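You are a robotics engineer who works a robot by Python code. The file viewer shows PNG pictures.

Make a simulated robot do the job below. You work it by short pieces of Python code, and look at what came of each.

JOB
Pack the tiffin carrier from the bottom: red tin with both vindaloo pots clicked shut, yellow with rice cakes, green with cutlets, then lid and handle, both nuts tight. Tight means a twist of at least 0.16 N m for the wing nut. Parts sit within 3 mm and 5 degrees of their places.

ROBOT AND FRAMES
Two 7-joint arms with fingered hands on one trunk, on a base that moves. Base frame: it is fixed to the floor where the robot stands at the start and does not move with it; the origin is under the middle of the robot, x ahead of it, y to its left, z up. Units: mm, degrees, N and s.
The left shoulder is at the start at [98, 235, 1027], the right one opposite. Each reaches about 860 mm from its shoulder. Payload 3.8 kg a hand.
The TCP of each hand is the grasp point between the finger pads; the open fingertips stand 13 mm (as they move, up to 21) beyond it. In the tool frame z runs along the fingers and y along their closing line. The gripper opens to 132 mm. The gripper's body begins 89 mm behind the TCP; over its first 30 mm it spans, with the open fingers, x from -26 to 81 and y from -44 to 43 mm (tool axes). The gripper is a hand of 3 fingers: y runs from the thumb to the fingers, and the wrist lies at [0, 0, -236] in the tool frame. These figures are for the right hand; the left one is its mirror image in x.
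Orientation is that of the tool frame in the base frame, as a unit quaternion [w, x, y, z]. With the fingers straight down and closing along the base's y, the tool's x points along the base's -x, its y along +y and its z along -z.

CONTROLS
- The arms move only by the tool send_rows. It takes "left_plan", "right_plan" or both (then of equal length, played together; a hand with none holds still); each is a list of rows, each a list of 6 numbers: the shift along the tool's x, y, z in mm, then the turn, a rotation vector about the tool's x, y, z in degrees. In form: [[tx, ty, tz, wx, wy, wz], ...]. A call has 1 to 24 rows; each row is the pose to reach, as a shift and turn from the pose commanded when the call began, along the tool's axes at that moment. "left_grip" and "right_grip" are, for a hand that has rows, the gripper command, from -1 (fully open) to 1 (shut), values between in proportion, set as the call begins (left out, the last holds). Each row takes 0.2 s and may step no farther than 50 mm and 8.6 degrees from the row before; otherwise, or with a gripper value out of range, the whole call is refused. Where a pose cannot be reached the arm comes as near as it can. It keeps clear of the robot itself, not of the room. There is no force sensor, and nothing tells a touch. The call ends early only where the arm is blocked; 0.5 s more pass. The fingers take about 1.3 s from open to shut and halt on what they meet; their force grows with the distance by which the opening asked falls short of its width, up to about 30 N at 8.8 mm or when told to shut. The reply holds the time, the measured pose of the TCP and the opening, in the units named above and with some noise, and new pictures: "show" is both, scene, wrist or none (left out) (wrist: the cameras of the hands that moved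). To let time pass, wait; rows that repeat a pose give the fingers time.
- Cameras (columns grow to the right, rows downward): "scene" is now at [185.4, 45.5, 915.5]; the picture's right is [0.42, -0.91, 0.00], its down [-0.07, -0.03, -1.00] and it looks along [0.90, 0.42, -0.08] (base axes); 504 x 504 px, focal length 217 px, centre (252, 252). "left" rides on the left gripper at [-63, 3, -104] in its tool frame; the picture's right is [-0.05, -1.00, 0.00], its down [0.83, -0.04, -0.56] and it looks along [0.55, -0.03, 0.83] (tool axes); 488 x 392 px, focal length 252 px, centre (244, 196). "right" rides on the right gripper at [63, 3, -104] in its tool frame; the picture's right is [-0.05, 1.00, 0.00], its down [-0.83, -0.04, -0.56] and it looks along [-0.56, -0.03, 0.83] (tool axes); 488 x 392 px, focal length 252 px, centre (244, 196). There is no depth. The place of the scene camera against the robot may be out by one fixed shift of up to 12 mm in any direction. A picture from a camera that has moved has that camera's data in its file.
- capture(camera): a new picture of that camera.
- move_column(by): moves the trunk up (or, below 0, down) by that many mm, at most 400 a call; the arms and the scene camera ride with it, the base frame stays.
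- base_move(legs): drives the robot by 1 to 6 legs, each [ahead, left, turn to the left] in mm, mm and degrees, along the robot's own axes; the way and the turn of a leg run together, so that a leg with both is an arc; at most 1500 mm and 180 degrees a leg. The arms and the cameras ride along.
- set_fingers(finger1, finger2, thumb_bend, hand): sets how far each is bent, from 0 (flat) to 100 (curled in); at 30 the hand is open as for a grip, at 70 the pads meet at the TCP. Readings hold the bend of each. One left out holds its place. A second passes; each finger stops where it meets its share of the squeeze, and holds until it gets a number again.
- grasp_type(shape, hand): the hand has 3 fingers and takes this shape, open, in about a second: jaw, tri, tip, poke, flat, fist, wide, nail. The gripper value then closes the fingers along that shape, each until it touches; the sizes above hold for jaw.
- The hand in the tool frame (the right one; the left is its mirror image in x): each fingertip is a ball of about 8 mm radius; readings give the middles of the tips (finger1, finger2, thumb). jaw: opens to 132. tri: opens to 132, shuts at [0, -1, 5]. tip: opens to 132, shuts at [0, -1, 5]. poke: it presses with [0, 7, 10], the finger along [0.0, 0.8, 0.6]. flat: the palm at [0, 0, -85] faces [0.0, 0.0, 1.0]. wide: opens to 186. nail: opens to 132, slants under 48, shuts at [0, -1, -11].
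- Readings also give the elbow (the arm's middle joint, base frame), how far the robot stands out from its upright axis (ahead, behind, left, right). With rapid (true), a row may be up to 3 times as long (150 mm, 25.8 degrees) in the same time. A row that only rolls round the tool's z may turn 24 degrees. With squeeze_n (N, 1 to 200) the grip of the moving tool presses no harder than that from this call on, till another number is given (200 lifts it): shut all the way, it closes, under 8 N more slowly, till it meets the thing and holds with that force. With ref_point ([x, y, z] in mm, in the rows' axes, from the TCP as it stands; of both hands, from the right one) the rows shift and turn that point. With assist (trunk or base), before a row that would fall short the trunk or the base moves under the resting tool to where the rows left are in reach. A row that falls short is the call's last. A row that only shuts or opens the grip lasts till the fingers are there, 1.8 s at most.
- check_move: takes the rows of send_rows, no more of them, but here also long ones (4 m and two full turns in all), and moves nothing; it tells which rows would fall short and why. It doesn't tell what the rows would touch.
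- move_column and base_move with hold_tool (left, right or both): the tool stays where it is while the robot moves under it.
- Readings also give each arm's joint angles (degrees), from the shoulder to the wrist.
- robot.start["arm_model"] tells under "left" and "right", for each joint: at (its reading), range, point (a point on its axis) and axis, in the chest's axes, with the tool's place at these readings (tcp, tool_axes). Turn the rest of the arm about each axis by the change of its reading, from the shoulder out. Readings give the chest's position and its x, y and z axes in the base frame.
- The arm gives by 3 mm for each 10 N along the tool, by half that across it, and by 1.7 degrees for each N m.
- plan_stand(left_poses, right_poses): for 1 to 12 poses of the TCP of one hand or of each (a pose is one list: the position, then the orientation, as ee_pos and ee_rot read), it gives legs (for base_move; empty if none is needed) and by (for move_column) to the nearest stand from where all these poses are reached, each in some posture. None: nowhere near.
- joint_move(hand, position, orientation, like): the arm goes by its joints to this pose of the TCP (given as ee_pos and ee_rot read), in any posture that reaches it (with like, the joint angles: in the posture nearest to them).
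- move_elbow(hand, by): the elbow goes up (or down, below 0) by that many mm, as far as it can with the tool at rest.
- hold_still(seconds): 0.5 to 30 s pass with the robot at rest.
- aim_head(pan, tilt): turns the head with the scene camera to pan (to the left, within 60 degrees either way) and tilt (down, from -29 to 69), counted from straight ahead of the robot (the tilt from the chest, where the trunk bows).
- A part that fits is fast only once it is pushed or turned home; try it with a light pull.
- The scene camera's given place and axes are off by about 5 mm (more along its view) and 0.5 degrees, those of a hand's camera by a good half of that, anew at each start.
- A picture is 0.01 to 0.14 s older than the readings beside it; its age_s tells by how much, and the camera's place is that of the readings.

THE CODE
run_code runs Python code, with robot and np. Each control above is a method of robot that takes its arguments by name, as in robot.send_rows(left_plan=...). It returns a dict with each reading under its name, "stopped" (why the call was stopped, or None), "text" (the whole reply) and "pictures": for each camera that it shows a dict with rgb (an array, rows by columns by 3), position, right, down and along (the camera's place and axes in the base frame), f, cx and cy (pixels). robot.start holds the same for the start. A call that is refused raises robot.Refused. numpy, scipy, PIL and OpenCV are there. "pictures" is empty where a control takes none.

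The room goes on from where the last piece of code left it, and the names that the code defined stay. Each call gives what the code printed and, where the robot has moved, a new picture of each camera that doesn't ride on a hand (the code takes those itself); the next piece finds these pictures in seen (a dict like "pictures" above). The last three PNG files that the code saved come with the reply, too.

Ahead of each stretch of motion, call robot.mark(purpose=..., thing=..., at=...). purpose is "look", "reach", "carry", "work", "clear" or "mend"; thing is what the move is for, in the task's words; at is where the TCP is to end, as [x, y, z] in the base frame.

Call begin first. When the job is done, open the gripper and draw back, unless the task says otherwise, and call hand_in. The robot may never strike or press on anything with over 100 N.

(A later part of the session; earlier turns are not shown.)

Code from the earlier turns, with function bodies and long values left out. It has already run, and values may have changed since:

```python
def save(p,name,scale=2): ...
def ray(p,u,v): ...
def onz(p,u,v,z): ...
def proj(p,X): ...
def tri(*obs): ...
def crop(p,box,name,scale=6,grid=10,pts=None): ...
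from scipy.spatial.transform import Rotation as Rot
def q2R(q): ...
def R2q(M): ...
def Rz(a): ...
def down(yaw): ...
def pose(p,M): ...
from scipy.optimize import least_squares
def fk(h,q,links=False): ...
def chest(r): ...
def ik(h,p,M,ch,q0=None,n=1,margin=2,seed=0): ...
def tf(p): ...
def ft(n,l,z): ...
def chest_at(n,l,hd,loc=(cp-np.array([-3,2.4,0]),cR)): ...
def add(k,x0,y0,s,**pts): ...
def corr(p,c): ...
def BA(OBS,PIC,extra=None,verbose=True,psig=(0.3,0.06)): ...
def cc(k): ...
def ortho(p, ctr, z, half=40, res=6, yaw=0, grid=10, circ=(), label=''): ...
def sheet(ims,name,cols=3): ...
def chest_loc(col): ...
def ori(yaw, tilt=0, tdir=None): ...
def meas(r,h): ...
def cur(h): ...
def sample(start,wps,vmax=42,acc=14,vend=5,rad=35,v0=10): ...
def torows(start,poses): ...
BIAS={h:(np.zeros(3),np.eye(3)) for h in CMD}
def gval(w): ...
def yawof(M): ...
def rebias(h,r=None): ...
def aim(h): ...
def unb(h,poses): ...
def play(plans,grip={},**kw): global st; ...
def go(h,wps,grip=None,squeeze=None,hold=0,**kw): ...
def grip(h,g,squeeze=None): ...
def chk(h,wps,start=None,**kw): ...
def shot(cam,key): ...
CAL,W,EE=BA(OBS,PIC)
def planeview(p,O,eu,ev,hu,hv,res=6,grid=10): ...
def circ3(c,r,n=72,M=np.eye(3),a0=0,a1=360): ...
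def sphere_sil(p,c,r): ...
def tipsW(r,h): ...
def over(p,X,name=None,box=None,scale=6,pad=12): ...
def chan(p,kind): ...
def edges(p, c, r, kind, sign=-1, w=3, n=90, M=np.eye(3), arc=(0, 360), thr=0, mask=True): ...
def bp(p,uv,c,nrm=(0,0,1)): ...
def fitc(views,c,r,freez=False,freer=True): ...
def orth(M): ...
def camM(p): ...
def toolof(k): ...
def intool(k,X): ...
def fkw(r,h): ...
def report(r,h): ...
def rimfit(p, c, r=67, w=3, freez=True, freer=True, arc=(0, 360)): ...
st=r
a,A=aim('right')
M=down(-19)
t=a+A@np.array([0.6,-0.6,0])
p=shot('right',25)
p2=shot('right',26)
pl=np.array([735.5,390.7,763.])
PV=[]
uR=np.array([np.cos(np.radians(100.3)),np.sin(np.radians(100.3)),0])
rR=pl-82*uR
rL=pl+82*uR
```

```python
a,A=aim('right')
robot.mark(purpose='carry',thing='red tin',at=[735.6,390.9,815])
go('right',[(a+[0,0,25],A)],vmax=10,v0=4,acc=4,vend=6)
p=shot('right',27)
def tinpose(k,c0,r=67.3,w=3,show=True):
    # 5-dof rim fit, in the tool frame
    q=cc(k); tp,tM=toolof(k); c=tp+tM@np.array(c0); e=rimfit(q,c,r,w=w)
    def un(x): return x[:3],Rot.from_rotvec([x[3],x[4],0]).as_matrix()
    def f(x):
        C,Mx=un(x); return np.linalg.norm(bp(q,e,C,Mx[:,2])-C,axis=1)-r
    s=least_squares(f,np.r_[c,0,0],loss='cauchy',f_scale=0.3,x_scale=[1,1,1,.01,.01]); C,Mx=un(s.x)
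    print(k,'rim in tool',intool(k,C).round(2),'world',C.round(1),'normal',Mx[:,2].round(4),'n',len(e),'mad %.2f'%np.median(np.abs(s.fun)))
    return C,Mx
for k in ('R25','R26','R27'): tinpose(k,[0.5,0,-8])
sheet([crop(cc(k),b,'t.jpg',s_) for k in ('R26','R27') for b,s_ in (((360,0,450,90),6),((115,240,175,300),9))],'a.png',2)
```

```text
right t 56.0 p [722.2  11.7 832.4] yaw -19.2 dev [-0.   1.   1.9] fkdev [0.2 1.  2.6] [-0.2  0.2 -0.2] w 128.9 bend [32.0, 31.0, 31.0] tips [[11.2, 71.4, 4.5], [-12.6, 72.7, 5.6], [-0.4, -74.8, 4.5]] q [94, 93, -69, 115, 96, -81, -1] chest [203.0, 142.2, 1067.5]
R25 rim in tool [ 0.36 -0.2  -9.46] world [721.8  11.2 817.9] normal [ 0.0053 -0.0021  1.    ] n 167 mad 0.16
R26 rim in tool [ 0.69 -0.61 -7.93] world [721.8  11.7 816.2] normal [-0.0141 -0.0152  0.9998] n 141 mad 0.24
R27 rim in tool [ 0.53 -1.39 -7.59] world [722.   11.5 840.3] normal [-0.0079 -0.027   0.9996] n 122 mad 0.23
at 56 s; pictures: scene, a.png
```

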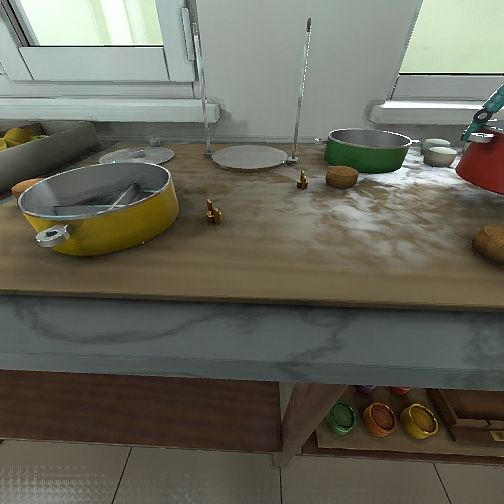

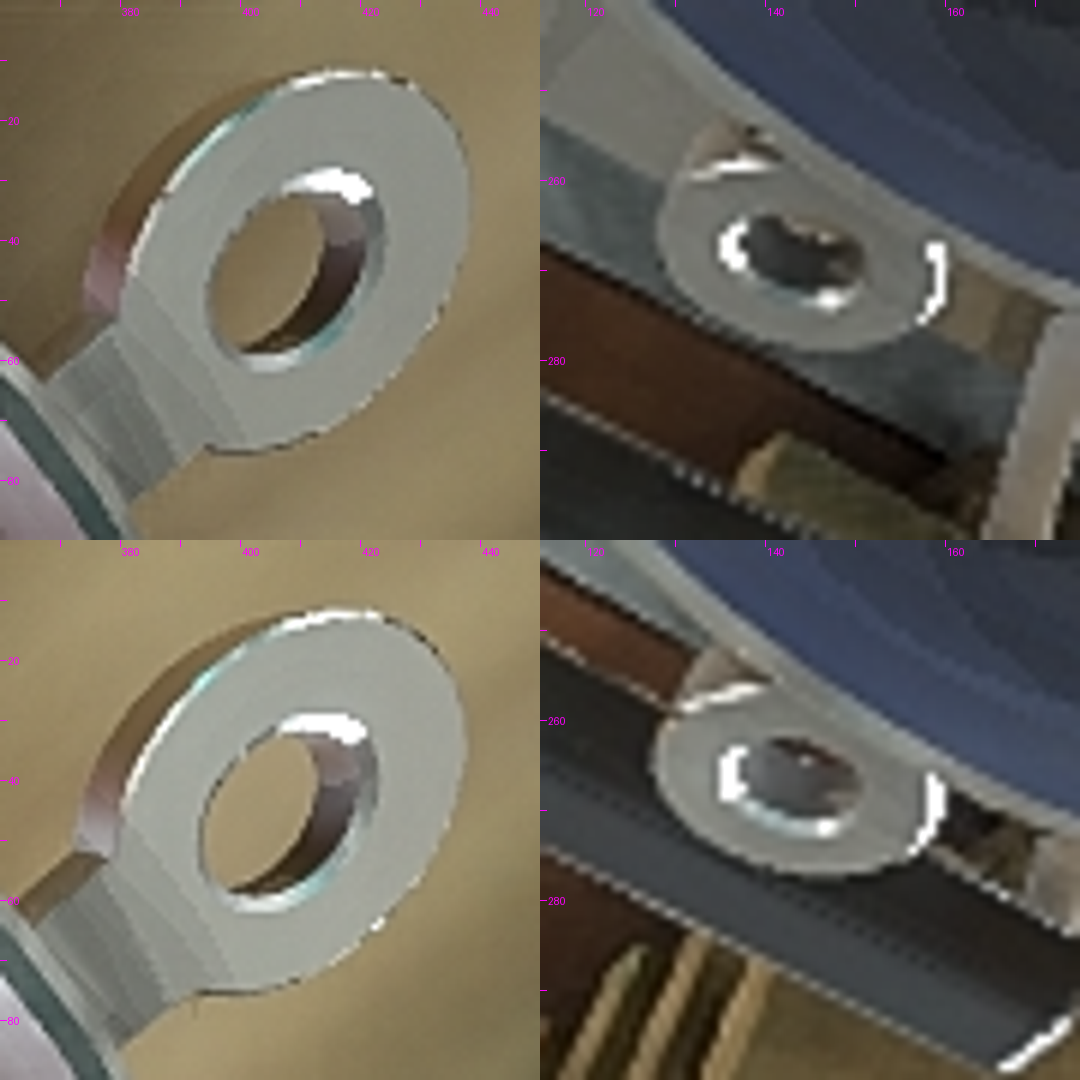

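```python
def ears(k,uvN,uvF,zN,dzF=0):
    # ears in the tool frame; depth scaled so that the spacing is 164
    q=cc(k); tp,tM=toolof(k)
    def at(z): return onz(q,*uvN,z),onz(q,*uvF,z+dzF)
    z=tp[2]-zN
    for i in range(5):
        a,b=at(z); z=q['position'][2]-(q['position'][2]-z)*164/np.linalg.norm(a-b)
    a,b=at(z); d=a-b
    print(k,'N',intool(k,a).round(2),'F',intool(k,b).round(2),'dir %.2f'%np.degrees(np.arctan2(d[1],d[0])),'rel yaw %.2f'%(np.degrees(np.arctan2(d[1],d[0]))-yawof(tM)),a.round(1),b.round(1))
    return a,b
ears('R26',(409.2,45),(143.3,268.7),-2); eN,eF=ears('R27',(408.2,45.4),(142.8,267.2),-2,-1.2)
cen=intool('R27',(eN+eF)/2); print(cen)
```

```text
R26 N [54.94 61.21 -3.21] F [-53.82 -61.54  -2.49] dir 112.36 rel yaw 131.54 [690.8  87.9 811.1] [753.2 -63.8 811.1]
R27 N [54.83 60.97 -3.1 ] F [-53.57 -62.09  -1.55] dir 112.16 rel yaw 131.37 [691.2  88.2 835.7] [753.1 -63.7 834.5]
[ 0.63048292 -0.56175466 -2.32327985]
at 56 s; pictures: none, as the robot has not moved
```

```python
BIAS['right']=(np.array([-0.3,-1.8,-0.3]),np.eye(3))
CAR=np.array([735.7,390.9,0]); nC=np.array([np.cos(np.radians(10.5)),np.sin(np.radians(10.5)),0]); uC=np.array([-nC[1],nC[0],0])
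a,A=aim('right'); M=down(-30.8)
t=CAR-18*nC-M@np.array([0.6,-0.6,0])
wps=[(a+[-5,5,45],A,30),((640,270,958),M,50),(CAR-75*nC+[0,0,960],M,35),(t+[0,0,953],M)]
chk('right',wps,vmax=34,acc=8)
go('right',wps,vmax=34,acc=8,v0=8,vend=3)
p=shot('right',28); s=shot('scene',28); save(p,'a.png'); crop(s,(150,0,350,120),'b.png',6)
```

```text
19 rows; max err 0.0 end q [127.  28. -73.  50.  96. -99.  17.] min [  95.   28.  -73.   50.   96. -100.   -1.] max [127.  94. -65. 116. 102. -82.  39.]
every row is in reach
right fingertips at the last pose, as now bent (base frame): [[746.0, 455.0, 946.0], [767.0, 444.0, 946.0], [681.0, 323.0, 948.0]]
right t 60.3 p [718.2 387.7 951.6] yaw -30.7 dev [-0.6 -0.1 -1.4] fkdev [ 0.5  0.1 -1.4] [-0.   0.4  0.1] w 128.9 bend [32.0, 31.0, 31.0] tips [[11.2, 71.4, 4.5], [-11.2, 71.9, 4.3], [-0.4, -74.8, 4.5]] q [126, 27, -71, 49, 94, -100, 16] chest [203.1, 142.3, 1067.1]
at 60 s; pictures: scene, a.png, b.png
```

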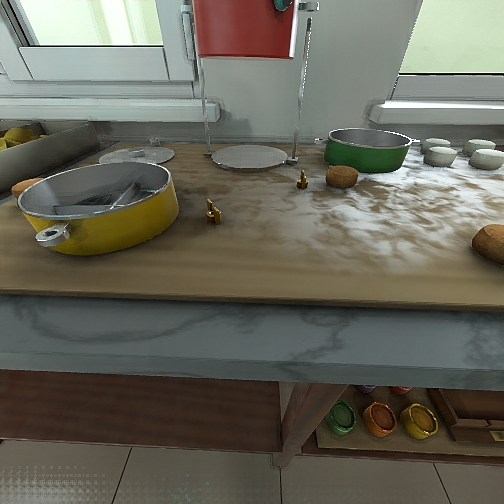

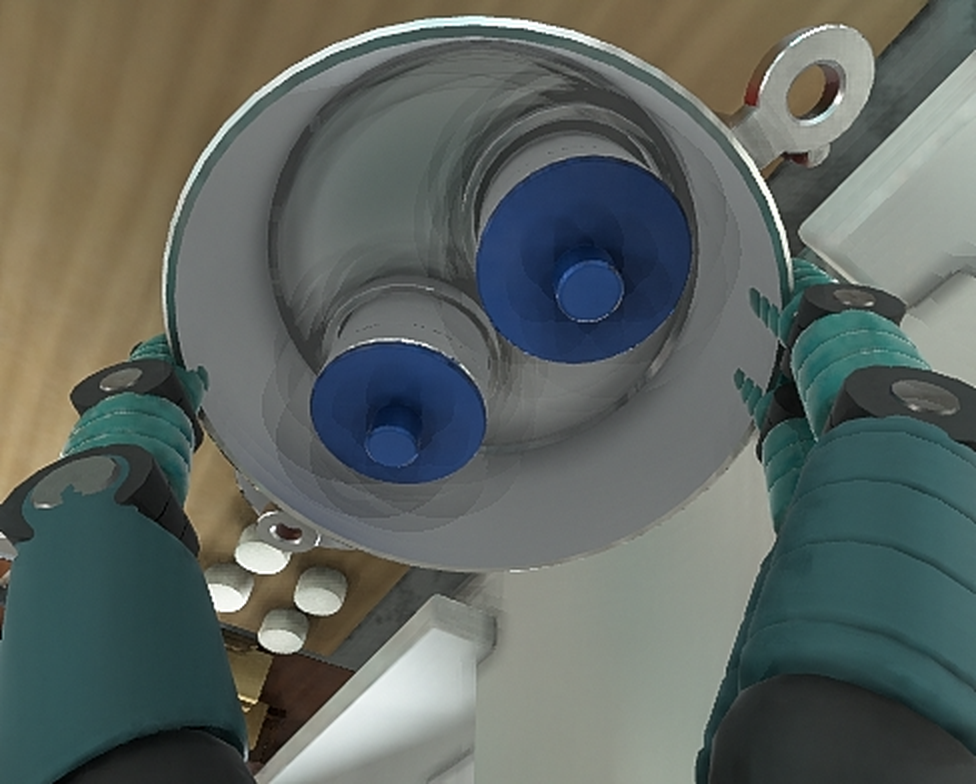

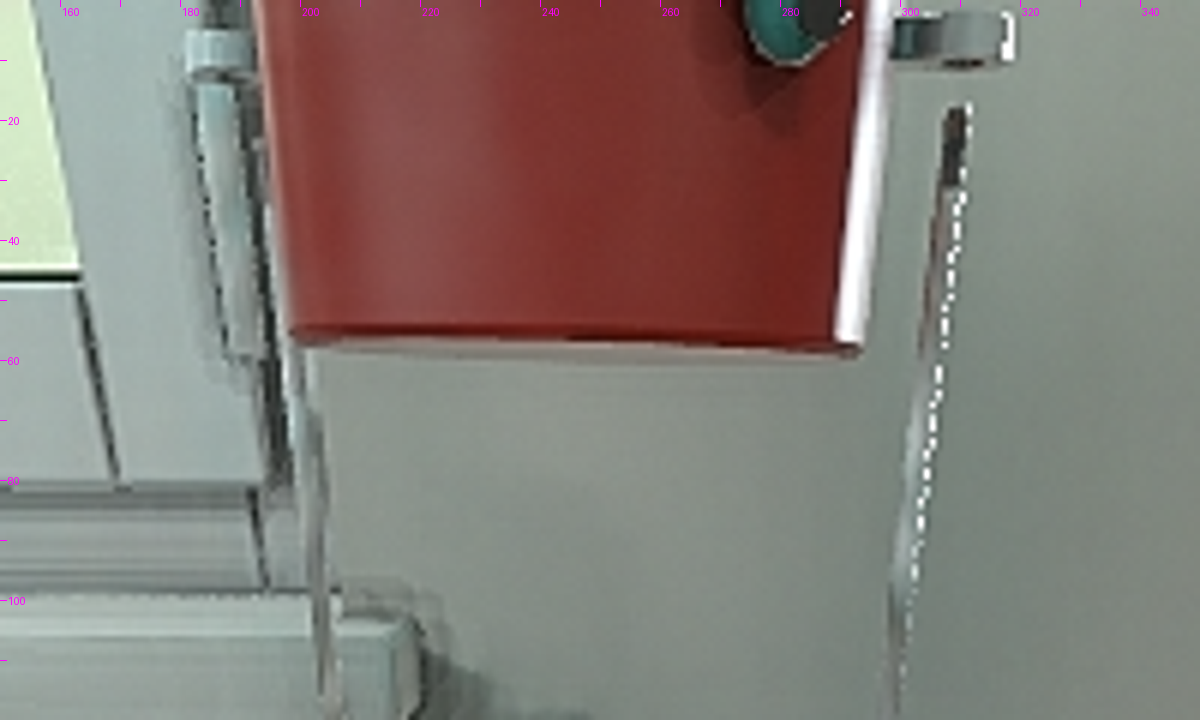

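```python
tp,tM=toolof('R28'); print(tp); tinpose('R28',[0.5,-1,-8])
rL=CAR+82*uC+[0,0,939.8]; rR=CAR-82*uC+[0,0,939.8]
over(p,[circ3(rL,3,24),circ3(rL-[0,0,5],3,24)],'a.png',box=(360,0,450,100),scale=11)
sheet([crop(p,(115,240,175,300),'t.jpg',10),over(s,[circ3(rR,3,8)],'t.jpg',box=(290,0,330,40),scale=15),over(s,[circ3(rL,3,8)],'t.jpg',box=(170,0,210,40),scale=15)],'b.png',3)
```

```text
[719.89216406 389.87893432 952.20119301]
R28 rim in tool [-0.19 -0.66 -8.75] world [719.8 389.2 960.9] normal [ 0.0151 -0.0243  0.9996] n 111 mad 0.21
at 60 s; pictures: a.png, b.png
```

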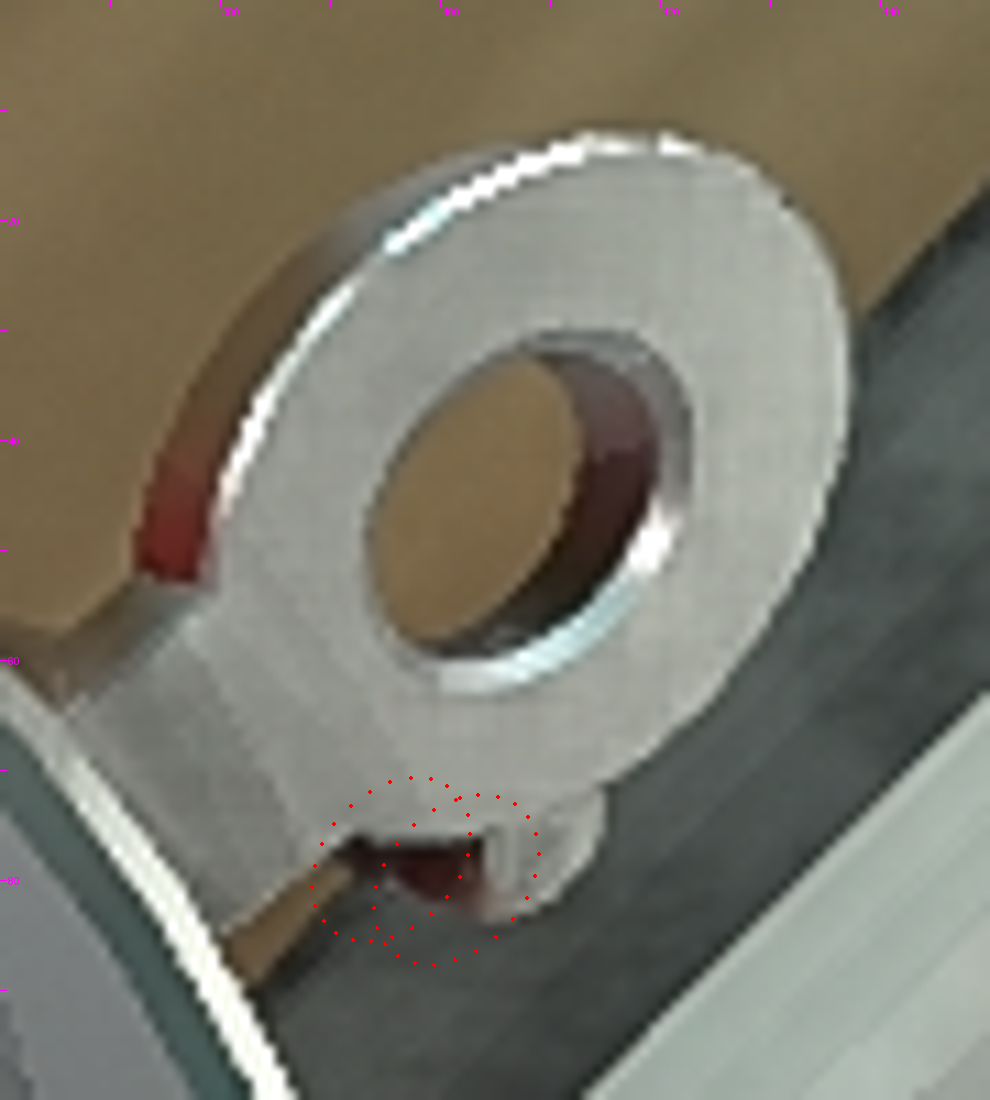

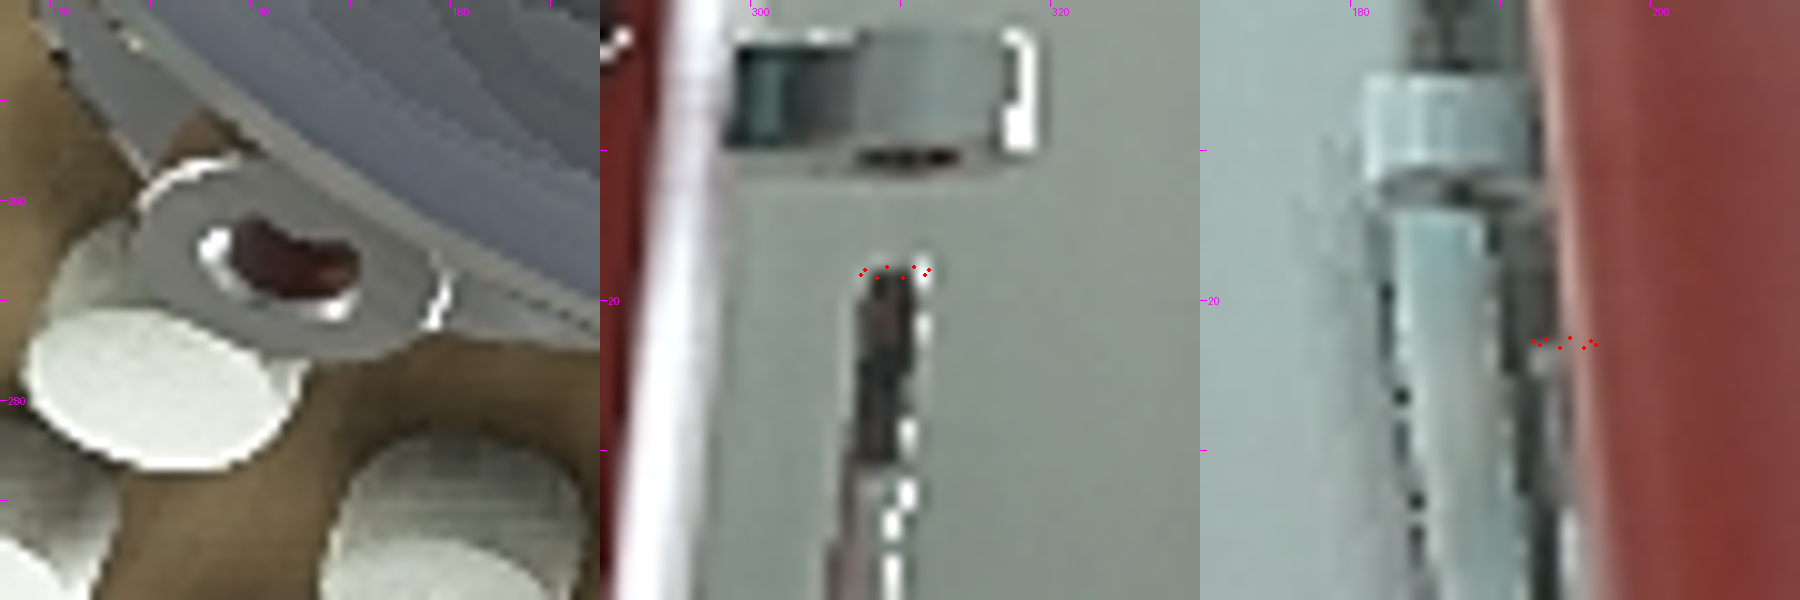

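```python
def tinfit(k,uvN,uvF,c0,lids=None,dz=6.4,r=67.3,extra=None,w=3,verbose=True):
    q=cc(k); tp,tM=toolof(k); c=tp+tM@np.array(c0); e=rimfit(q,c,r,w=w)
    a,b=onz(q,*uvN,c[2]-dz),onz(q,*uvF,c[2]-dz); y0=np.arctan2(*(a-b)[[1,0]])
    def un(x): return x[:3],Rot.from_rotvec([x[3],x[4],0]).as_matrix()@Rot.from_rotvec([0,0,x[5]]).as_matrix()
    def f(x):
        C,Mx=un(x); o=[(np.linalg.norm(bp(q,e,C,Mx[:,2])-C,axis=1)-r)/1.0]
        o.append((proj(q,C+Mx@[82,0,-dz])-uvN)/0.3); o.append((proj(q,C+Mx@[-82,0,-dz])-uvF)/0.25)
        if lids:
            for loc,el,rl in lids:
                Cl=C+Mx@loc; o.append((np.linalg.norm(bp(q,el,Cl,Mx[:,2])-Cl,axis=1)-rl)/0.6)
        if extra: o.append(extra(C,Mx))
        return np.concatenate(o)
    s_=least_squares(f,np.r_[c,0,0,y0],loss='soft_l1',x_scale=[1,1,1,.01,.01,.01]); C,Mx=un(s_.x)
    N,F=C+Mx@[82,0,-dz],C+Mx@[-82,0,-dz]
    if verbose: print(k,'rim tool',intool(k,C).round(2),'normal',Mx[:,2].round(4),'dir %.2f'%np.degrees(s_.x[5]),'N',N.round(1),'F',F.round(1),'ear res',s_.fun[len(e):len(e)+4].round(1))
    return C,Mx
for dz in (5,6.4): C6,M6=tinfit('R26',np.array((409.2,45)),np.array((143.3,268.7)),[0.6,-0.6,-8.5],dz=dz)
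def lidedges(k,C,Mx):
    q=cc(k); o=[]
    for sx in (33,-33):
        c=C+Mx@[sx,0,-17]; o.append(edges(q,c,25,'blue',thr=0.02,w=3.5))
    return o
C6,M6=tinfit('R26',np.array((409.2,45)),np.array((143.3,268.7)),[0.6,-0.6,-8.5],dz=5.7)
LM=[]
for sx,el in zip((33,-33),lidedges('R26',C6,M6)):
    c=C6+M6@[sx,0,-17]; Cl,rl=fitc([(cc('R26'),el)],c,25); LM.append((M6.T@(Cl-C6),rl))
tp,tM=toolof('R28'); tp6,tM6=toolof('R26'); Tc=lambda X: tp+tM@tM6.T@(X-tp6)
C8,M8=tinfit('R28',np.array((408.2,46.4)),np.array((143.5,266.2)),[0.6,-0.6,-8.5],dz=5.7,lids=[(l[0],el,l[1]) for l,el in zip(LM,lidedges('R28',Tc(C6),tM@tM6.T@M6))])
print('hand z',tM[:,2])
for nm,uvh,uvs in (('N',(408.2,46.4),(187,12.6)),('F',(143.5,266.2),(310.5,10.5))):
    X=C8+M8@[82 if nm=='N' else -82,0,-5.7]
    o,d=ray(s,*uvs); tt=((X-o)[:2]@d[:2])/(d[:2]@d[:2]); print(nm,'ear bottom by scene',(o+tt*d).round(1),'top by hand',X.round(1))
for nm,uvs,X in (('rodR',(309.3,17.8),rR),('rodL',(194.4,22.9),rL)):
    o,d=ray(s,*uvs); tt=((X-o)[:2]@d[:2])/(d[:2]@d[:2]); print(nm,(o+tt*d).round(1),X.round(1))
print('rod tip by hand',onz(p,407.6,74.3,939.8))
```

```text
R26 rim tool [ 0.41 -0.76 -8.23] normal [-0.0089 -0.0149  0.9998] dir 112.59 N [690.5  87.3 812.3] F [753.5 -64.1 810.7] ear res [-0.5  0.2  0.2 -0.5]
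R26 rim tool [ 0.62 -0.33 -8.5 ] normal [-0.0051 -0.0079  1.    ] dir 112.24 N [690.9  87.9 810.8] F [753.  -63.9 809.9] ear res [-1.5  0.7  1.2 -7. ]
R26 rim tool [ 0.52 -0.45 -8.38] normal [-0.0065 -0.0091  0.9999] dir 112.40 N [690.8  87.7 811.4] F [753.3 -63.9 810.5] ear res [-0.8  0.4  0.8 -3. ]
circle [712.38  42.42 799.84] r 25.05 n [89] mad 0.21
circle [735.26 -17.77 799.45] r 25.45 n [90] mad 0.24
R28 rim tool [ 0.38 -1.41 -7.28] normal [-0.0053 -0.0332  0.9994] dir 100.81 N [703.5 469.5 956.4] F [734.3 308.5 951.2] ear res [-4.1 -1.6 -0.3 -6.2]
hand z [-0.00624981  0.00207416 -0.99997832]
N ear bottom by scene [703.6 469.5 947.7] top by hand [703.5 469.5 956.4]
F ear bottom by scene [734.9 306.3 944.3] top by hand [734.3 308.5 951.2]
rodR [750.5 310.8 940.1] [750.6 310.3 939.8]
rodL [720.8 471.5 939.8] [720.8 471.5 939.8]
rod tip by hand [719.89922124 474.28156062 939.8       ]
at 60 s; pictures: none, as the robot has not moved
```

```python
a,A=aim('right')
M=Rz(-0.15)@Rot.from_rotvec(nC*np.radians(-1.25)).as_matrix()@A
t=a+16.7*nC+1.5*uC
go('right',[(t-[0,0,1],M),(t-[0,0,3.5],M)],vmax=6,rad=1,v0=5,vend=2)
p=shot('right',29); s=shot('scene',29); print(toolof('R29')[0])
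crop(p,(360,0,450,100),'a.png',10)
sheet([crop(p,(115,240,175,300),'t.jpg',10),crop(s,(290,0,330,40),'t.jpg',15),crop(s,(170,0,210,40),'t.jpg',15)],'b.png',3)
```

```text
right t 61.5 p [736.1 391.8 949.1] yaw -31.1 dev [ 1.1 -0.5 -0.4] fkdev [ 0.9 -0.2 -0.9] [-0.3  0.4 -0.2] w 128.9 bend [32.0, 31.0, 31.0] tips [[11.2, 71.4, 4.5], [-11.2, 71.9, 4.3], [-0.4, -74.8, 4.5]] q [127, 23, -72, 39, 93, -101, 10] chest [203.1, 142.5, 1067.1]
[736.10920688 394.6354864  947.66813125]
at 62 s; pictures: scene, a.png, b.png
```

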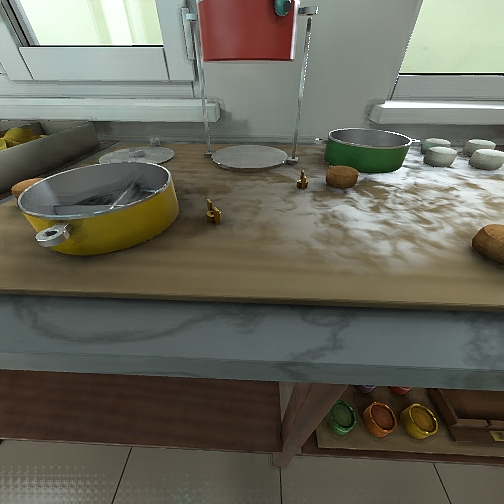

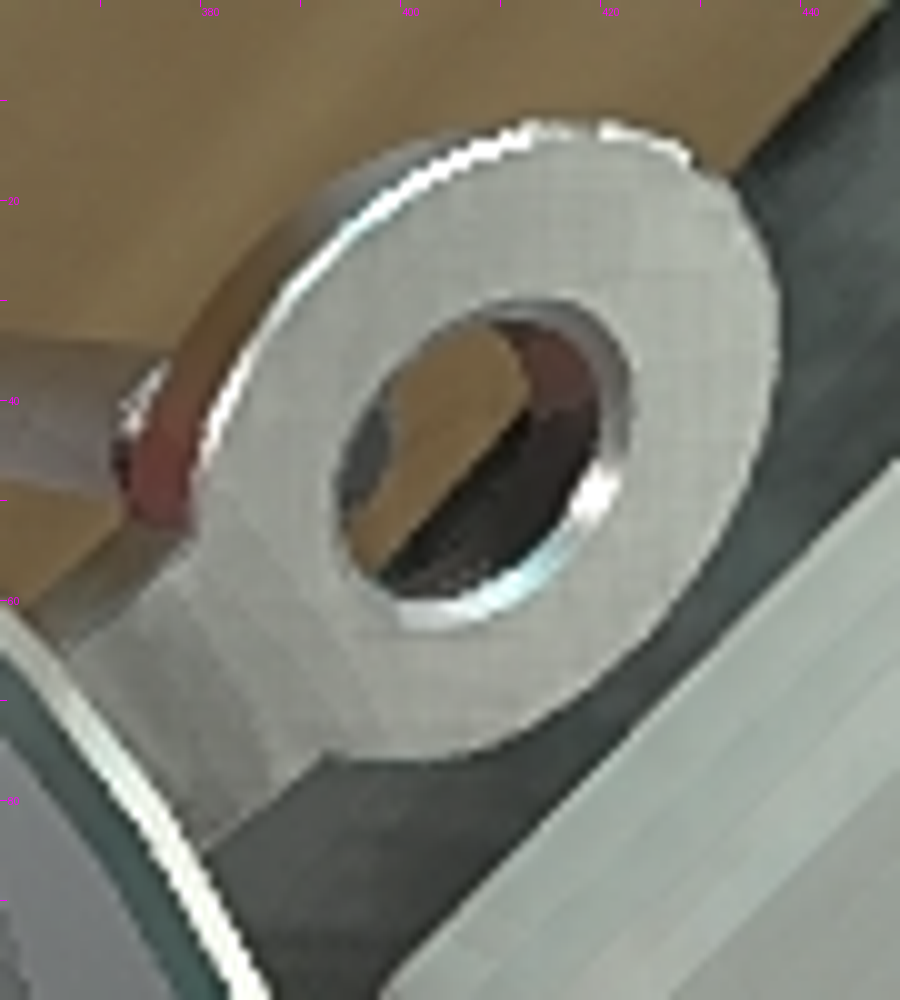

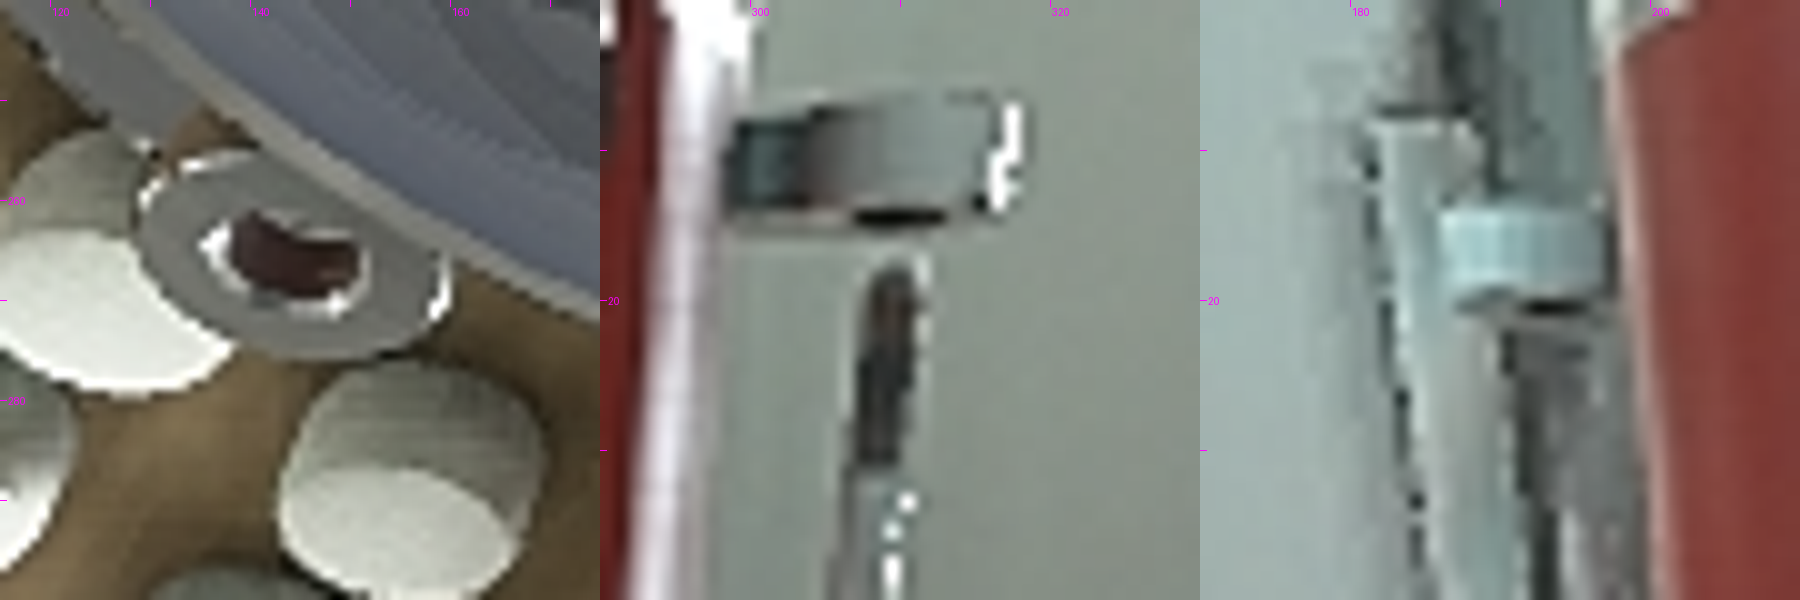

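```python
tp,tM=toolof('R29')
Nt=np.array([54.83,60.9,-3.0]); X=tp+tM@Nt
N=onz(p,408.2,46.4,X[2]); print(N)
for nm,uvs,Y in (('earR',(310,14.4),rR),('earL',(193.7,20.4),rL),('rodR',(309.3,17.7),rR)):
    o,d=ray(s,*uvs); tt=((Y-o)[:2]@d[:2])/(d[:2]@d[:2]); print(nm,(o+tt*d).round(1))
gap=8+2.3
over(p,[circ3(N,4.6,36),circ3(N,9.5,48),circ3(N-[0,0,8],9.5,48),circ3(N-[0,0,gap],2.8,24),circ3(N-[0,0,gap+14],2.8,24),circ3(N-[0,0,gap+28],2.8,24)],'a.png',box=(350,0,450,90),scale=11)
```

```text
[720.84276328 475.1465442  948.69259448]
earR [750.6 310.5 943.1]
earL [720.4 472.  942.2]
rodR [750.5 310.9 940.2]
at 62 s; pictures: a.png
```

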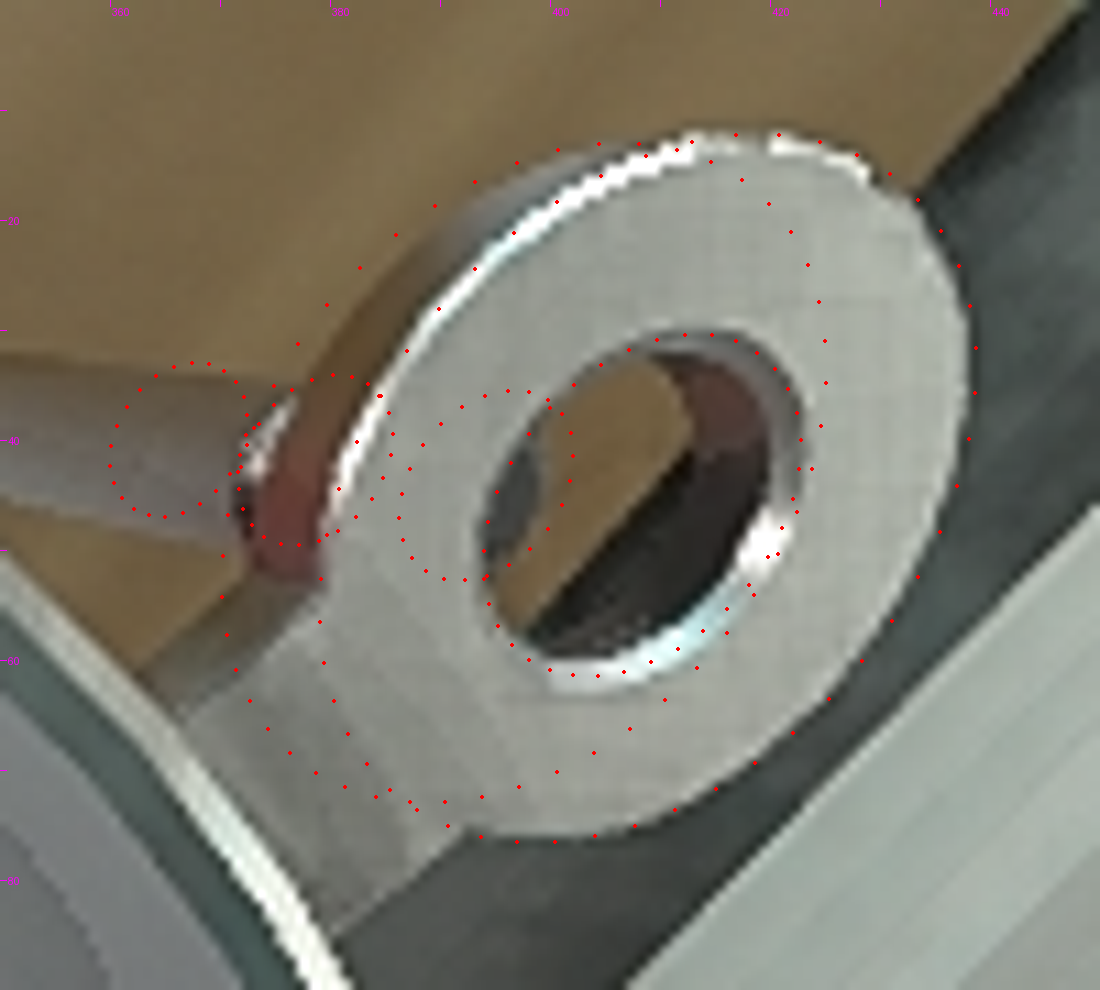

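```python
a,A=aim('right')
play({'right':[(a-[0,0,d],A) for d in (2,4.5,7,10,13)]})
p=shot('right',30); s=shot('scene',30); print(toolof('R30')[0])
crop(p,(360,0,450,100),'a.png',7)
sheet([crop(p,(115,240,175,300),'t.jpg',10),crop(s,(290,0,330,40),'t.jpg',15),crop(s,(170,0,210,40),'t.jpg',15)],'b.png',3)
```

```text
right t 62.8 p [737.  392.7 933.6] yaw -31.1 dev [ 2.   0.4 -2.9] fkdev [ 0.5  0.5 -2.7] [-0.2  0.3 -0.2] w 128.9 bend [32.0, 31.0, 31.0] tips [[11.2, 71.4, 4.5], [-11.2, 71.9, 4.3], [-0.4, -74.8, 4.5]] q [125, 23, -72, 41, 92, -100, 11] chest [203.1, 142.4, 1067.1]
[735.57655716 393.99919324 934.15214646]
at 63 s; pictures: scene, a.png, b.png
```

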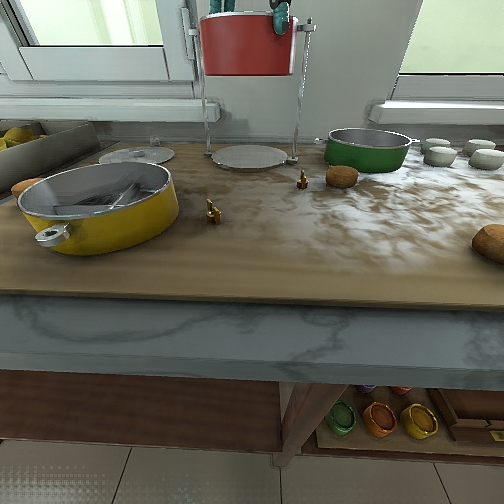

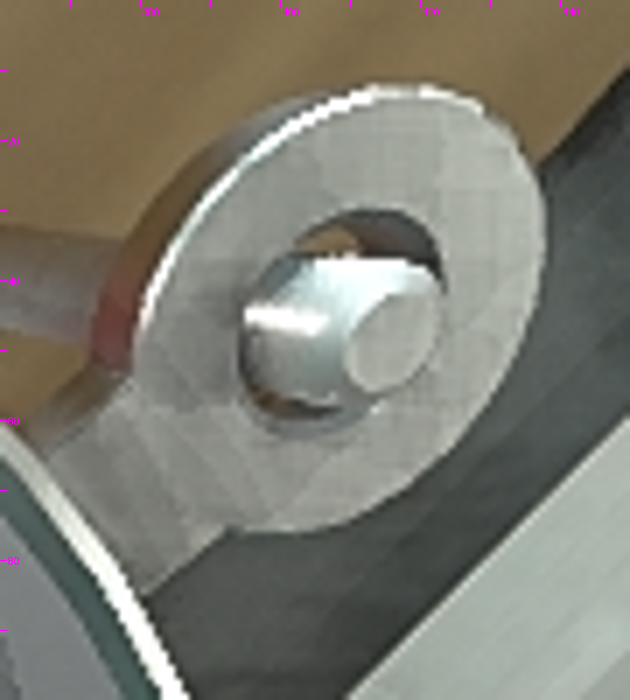

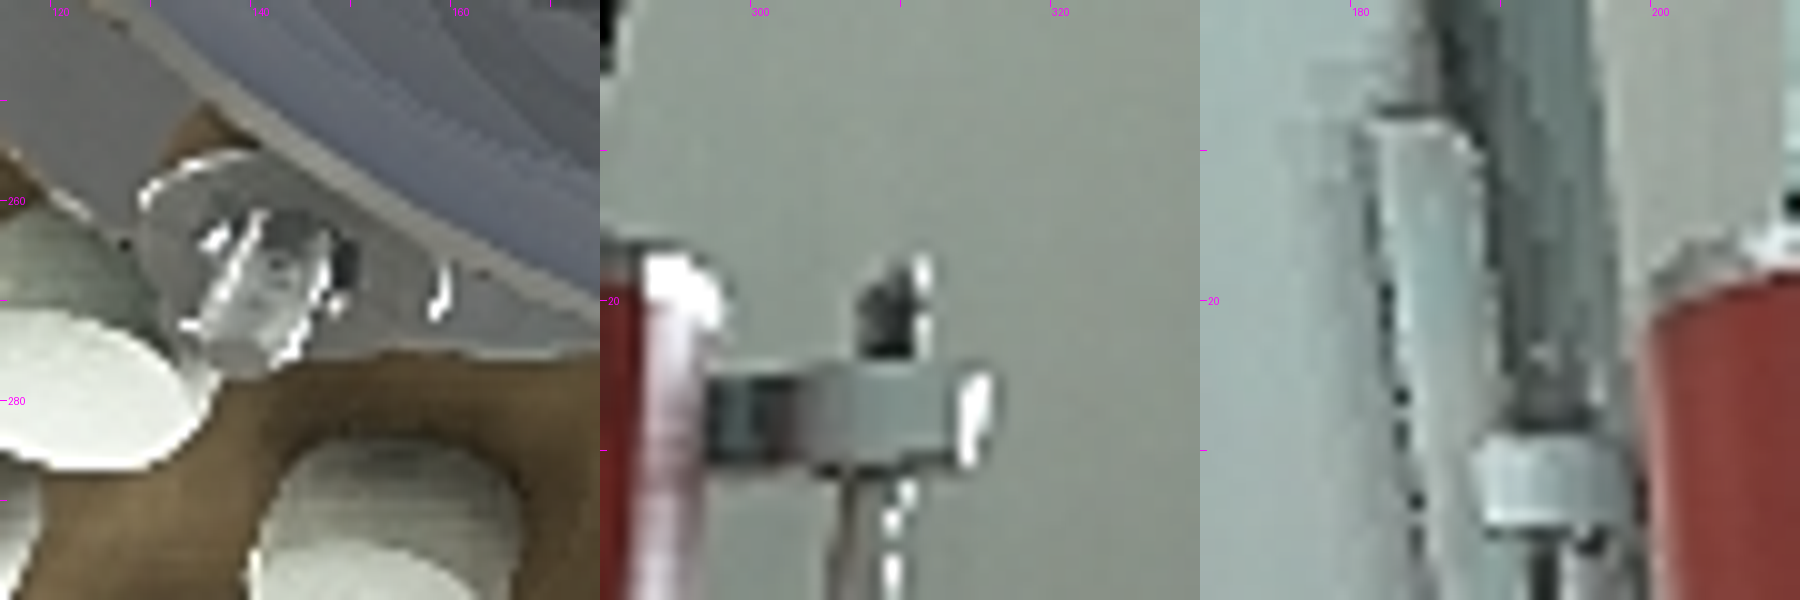

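```python
a,A=aim('right')
go('right',[(np.r_[a[:2]+[-0.2,0.3],817.5],A)],vmax=20,acc=6,v0=6,vend=3)
p=shot('right',31); s=shot('scene',31); print(toolof('R31')[0])
save(p,'a.png'); crop(s,(180,80,330,190),'b.png',8)
```

```text
right t 65.3 p [734.2 393.1 815.6] yaw -31.2 dev [-0.6  0.5 -1.9] fkdev [-0.1 -1.2 -1. ] [-0.2  0.3 -0.3] w 128.6 bend [32.0, 31.0, 31.0] tips [[11.2, 71.4, 4.5], [-11.2, 71.9, 4.3], [-0.4, -74.8, 4.5]] q [115, 23, -76, 46, 89, -89, 14] chest [203.1, 142.2, 1067.0]
[734.82750296 392.91436516 816.73603207]
at 65 s; pictures: scene, a.png, b.png
```

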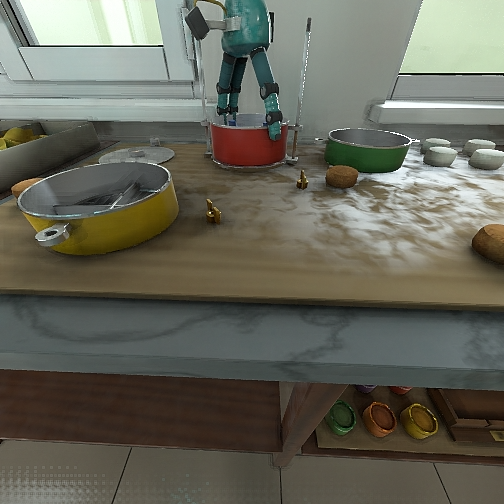

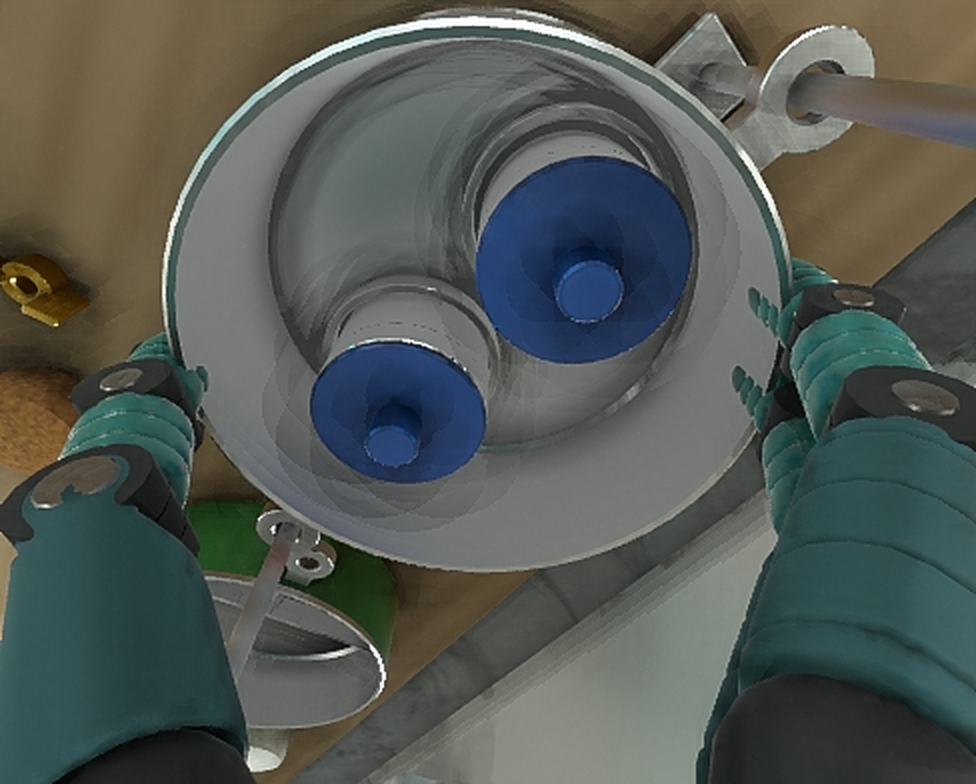

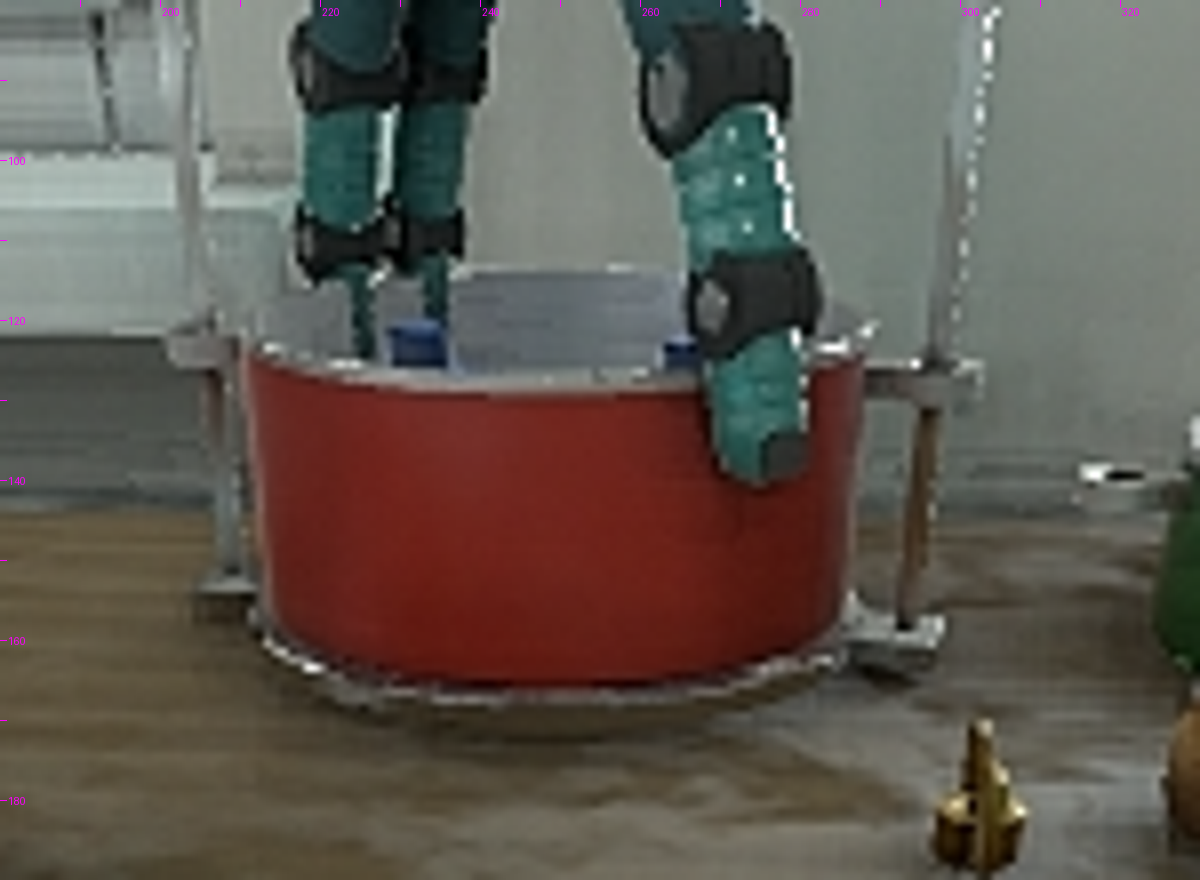

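```python
a,A=aim('right')
play({'right':[(a-[0,0,1.5],A),(a-[0,0,2.5],A)]})
robot.mark(purpose='clear',thing='red tin',at=[735,391,965])
a,A=aim('right')
play({'right':[(a+[0,0,1],A)]},{'right':-0.66})
p=shot('right',32); save(p,'a.png')
def dirv(a): return np.array([np.cos(np.radians(a)),np.sin(np.radians(a)),0])
for comp,yaw in ((45,70.5),(135,-49.5),(225,-109.5),(315,130.5)):
    for h in ('right','left'):
        o=[]
        for z in (860,900,975):
            for tl in (0,7):
                e,q=ik(h,CAR+36*dirv(10.5+comp)+[0,0,z],ori(yaw,tl,48 if h=='right' else 0),chest(st),st[h+'_joint angles'],n=2); o.append((z,tl,round(e),int(q[3]),int(q[5]),int(q[6])))
        print(comp,h,o)
for nm in ('rc1','rc2','rc3','rc4'):
    e,q=ik('right',W[nm],down(0),chest(st),st['right_joint angles']); print(nm,round(e),q.round())
for pt,yaw in (([476,434,790],-22),([735,391,950],52),([735,391,856],52),([660,377,960],52)):
    e,q=ik('left',pt,down(yaw),chest(st),st['left_joint angles']); print(pt,round(e),q.round())
```

```text
right t 65.9 p [733.9 393.4 815.1] yaw -31.0 dev [-0.9  0.8  0.1] fkdev [-0.1 -0.6  1.2] [ 0.   0.1 -0. ] w 128.3 bend [32.0, 31.0, 31.0] tips [[11.2, 71.4, 4.5], [-11.2, 71.9, 4.3], [-0.4, -74.8, 4.5]] q [115, 23, -76, 46, 89, -89, 14] chest [203.0, 142.2, 1067.0]
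right t 66.6 p [734.3 392.6 814.8] yaw -31.0 dev [-0.5 -0.  -1.2] fkdev [-1.3  0.6 -3.3] [-0.2  0.1 -0. ] w 133.3 bend [28.0, 28.0, 30.0] tips [[11.9, 75.9, 3.9], [-11.8, 76.7, 4.4], [0.1, -78.6, 1.4]] q [115, 22, -76, 46, 89, -89, 14] chest [202.0, 143.5, 1065.7]
45 right [(860, 0, 1, 10, -90, -106), (860, 7, 0, 44, -85, -88), (900, 0, 3, 10, -94, -106), (900, 7, 0, 42, -88, -89), (975, 0, 10, 10, -99, -106), (975, 7, 0, 33, -95, -94)]
45 left [(860, 0, 0, 31, 94, -7), (860, 7, 0, 51, 90, 2), (900, 0, 0, 29, 97, -8), (900, 7, 0, 50, 93, 1), (975, 0, 2, 10, 100, -18), (975, 7, 0, 43, 92, -1)]
135 right [(860, 0, 0, 50, -92, 37), (860, 7, 0, 63, -86, 44), (900, 0, 0, 48, -95, 36), (900, 7, 0, 62, -89, 44), (975, 0, 0, 41, -101, 33), (975, 7, 0, 57, -96, 41)]
135 left [(860, 0, 0, 61, 96, -110), (860, 7, 0, 73, 87, -105), (900, 0, 0, 60, 99, -111), (900, 7, 0, 72, 91, -105), (975, 0, 0, 54, 106, -113), (975, 7, 0, 67, 101, -108)]
225 right [(860, 0, 0, 65, -91, 101), (860, 7, 0, 75, -88, 106), (900, 0, 0, 64, -94, 100), (900, 7, 0, 74, -91, 106), (975, 0, 0, 58, -101, 98), (975, 7, 0, 70, -99, 104)]
225 left [(860, 0, 0, 58, 92, -167), (860, 7, 0, 70, 81, -161), (900, 0, 0, 56, 97, -168), (900, 7, 0, 69, 84, -162), (975, 0, 0, 50, 77, 169), (975, 7, 0, 63, 98, -164)]
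315 right [(860, 0, 0, 45, -91, -152), (860, 7, 0, 60, -80, -144), (900, 0, 0, 43, -95, -153), (900, 7, 0, 58, -86, -145), (975, 0, 0, 34, -102, -157), (975, 7, 0, 52, -96, -148)]
315 left [(860, 0, 0, 21, 93, 52), (860, 7, 0, 47, 90, 65), (900, 0, 0, 14, 96, 48), (900, 7, 0, 45, 93, 64), (975, 0, 7, 10, 98, 46), (975, 7, 0, 38, 93, 60)]
rc1 0 [ 95.  77. -74.  74.  95. -80. -46.]
rc2 0 [ 98.  70. -74.  76.  92. -81. -37.]
rc3 0 [100.  59. -72.  34.  93. -84. -68.]
rc4 0 [101.  57. -73.  45.  92. -84. -55.]
[476, 434, 790] 0 [ 97.  65. -70. 125. -96.  86. -55.]
[735, 391, 950] 0 [129.  26. -79.  42. -80.  97. -17.]
[735, 391, 856] 0 [115.  24. -66.  48. -97.  96. -14.]
[660, 377, 960] 0 [128.  40. -77.  75. -77.  96.   1.]
at 67 s; pictures: scene, a.png
```

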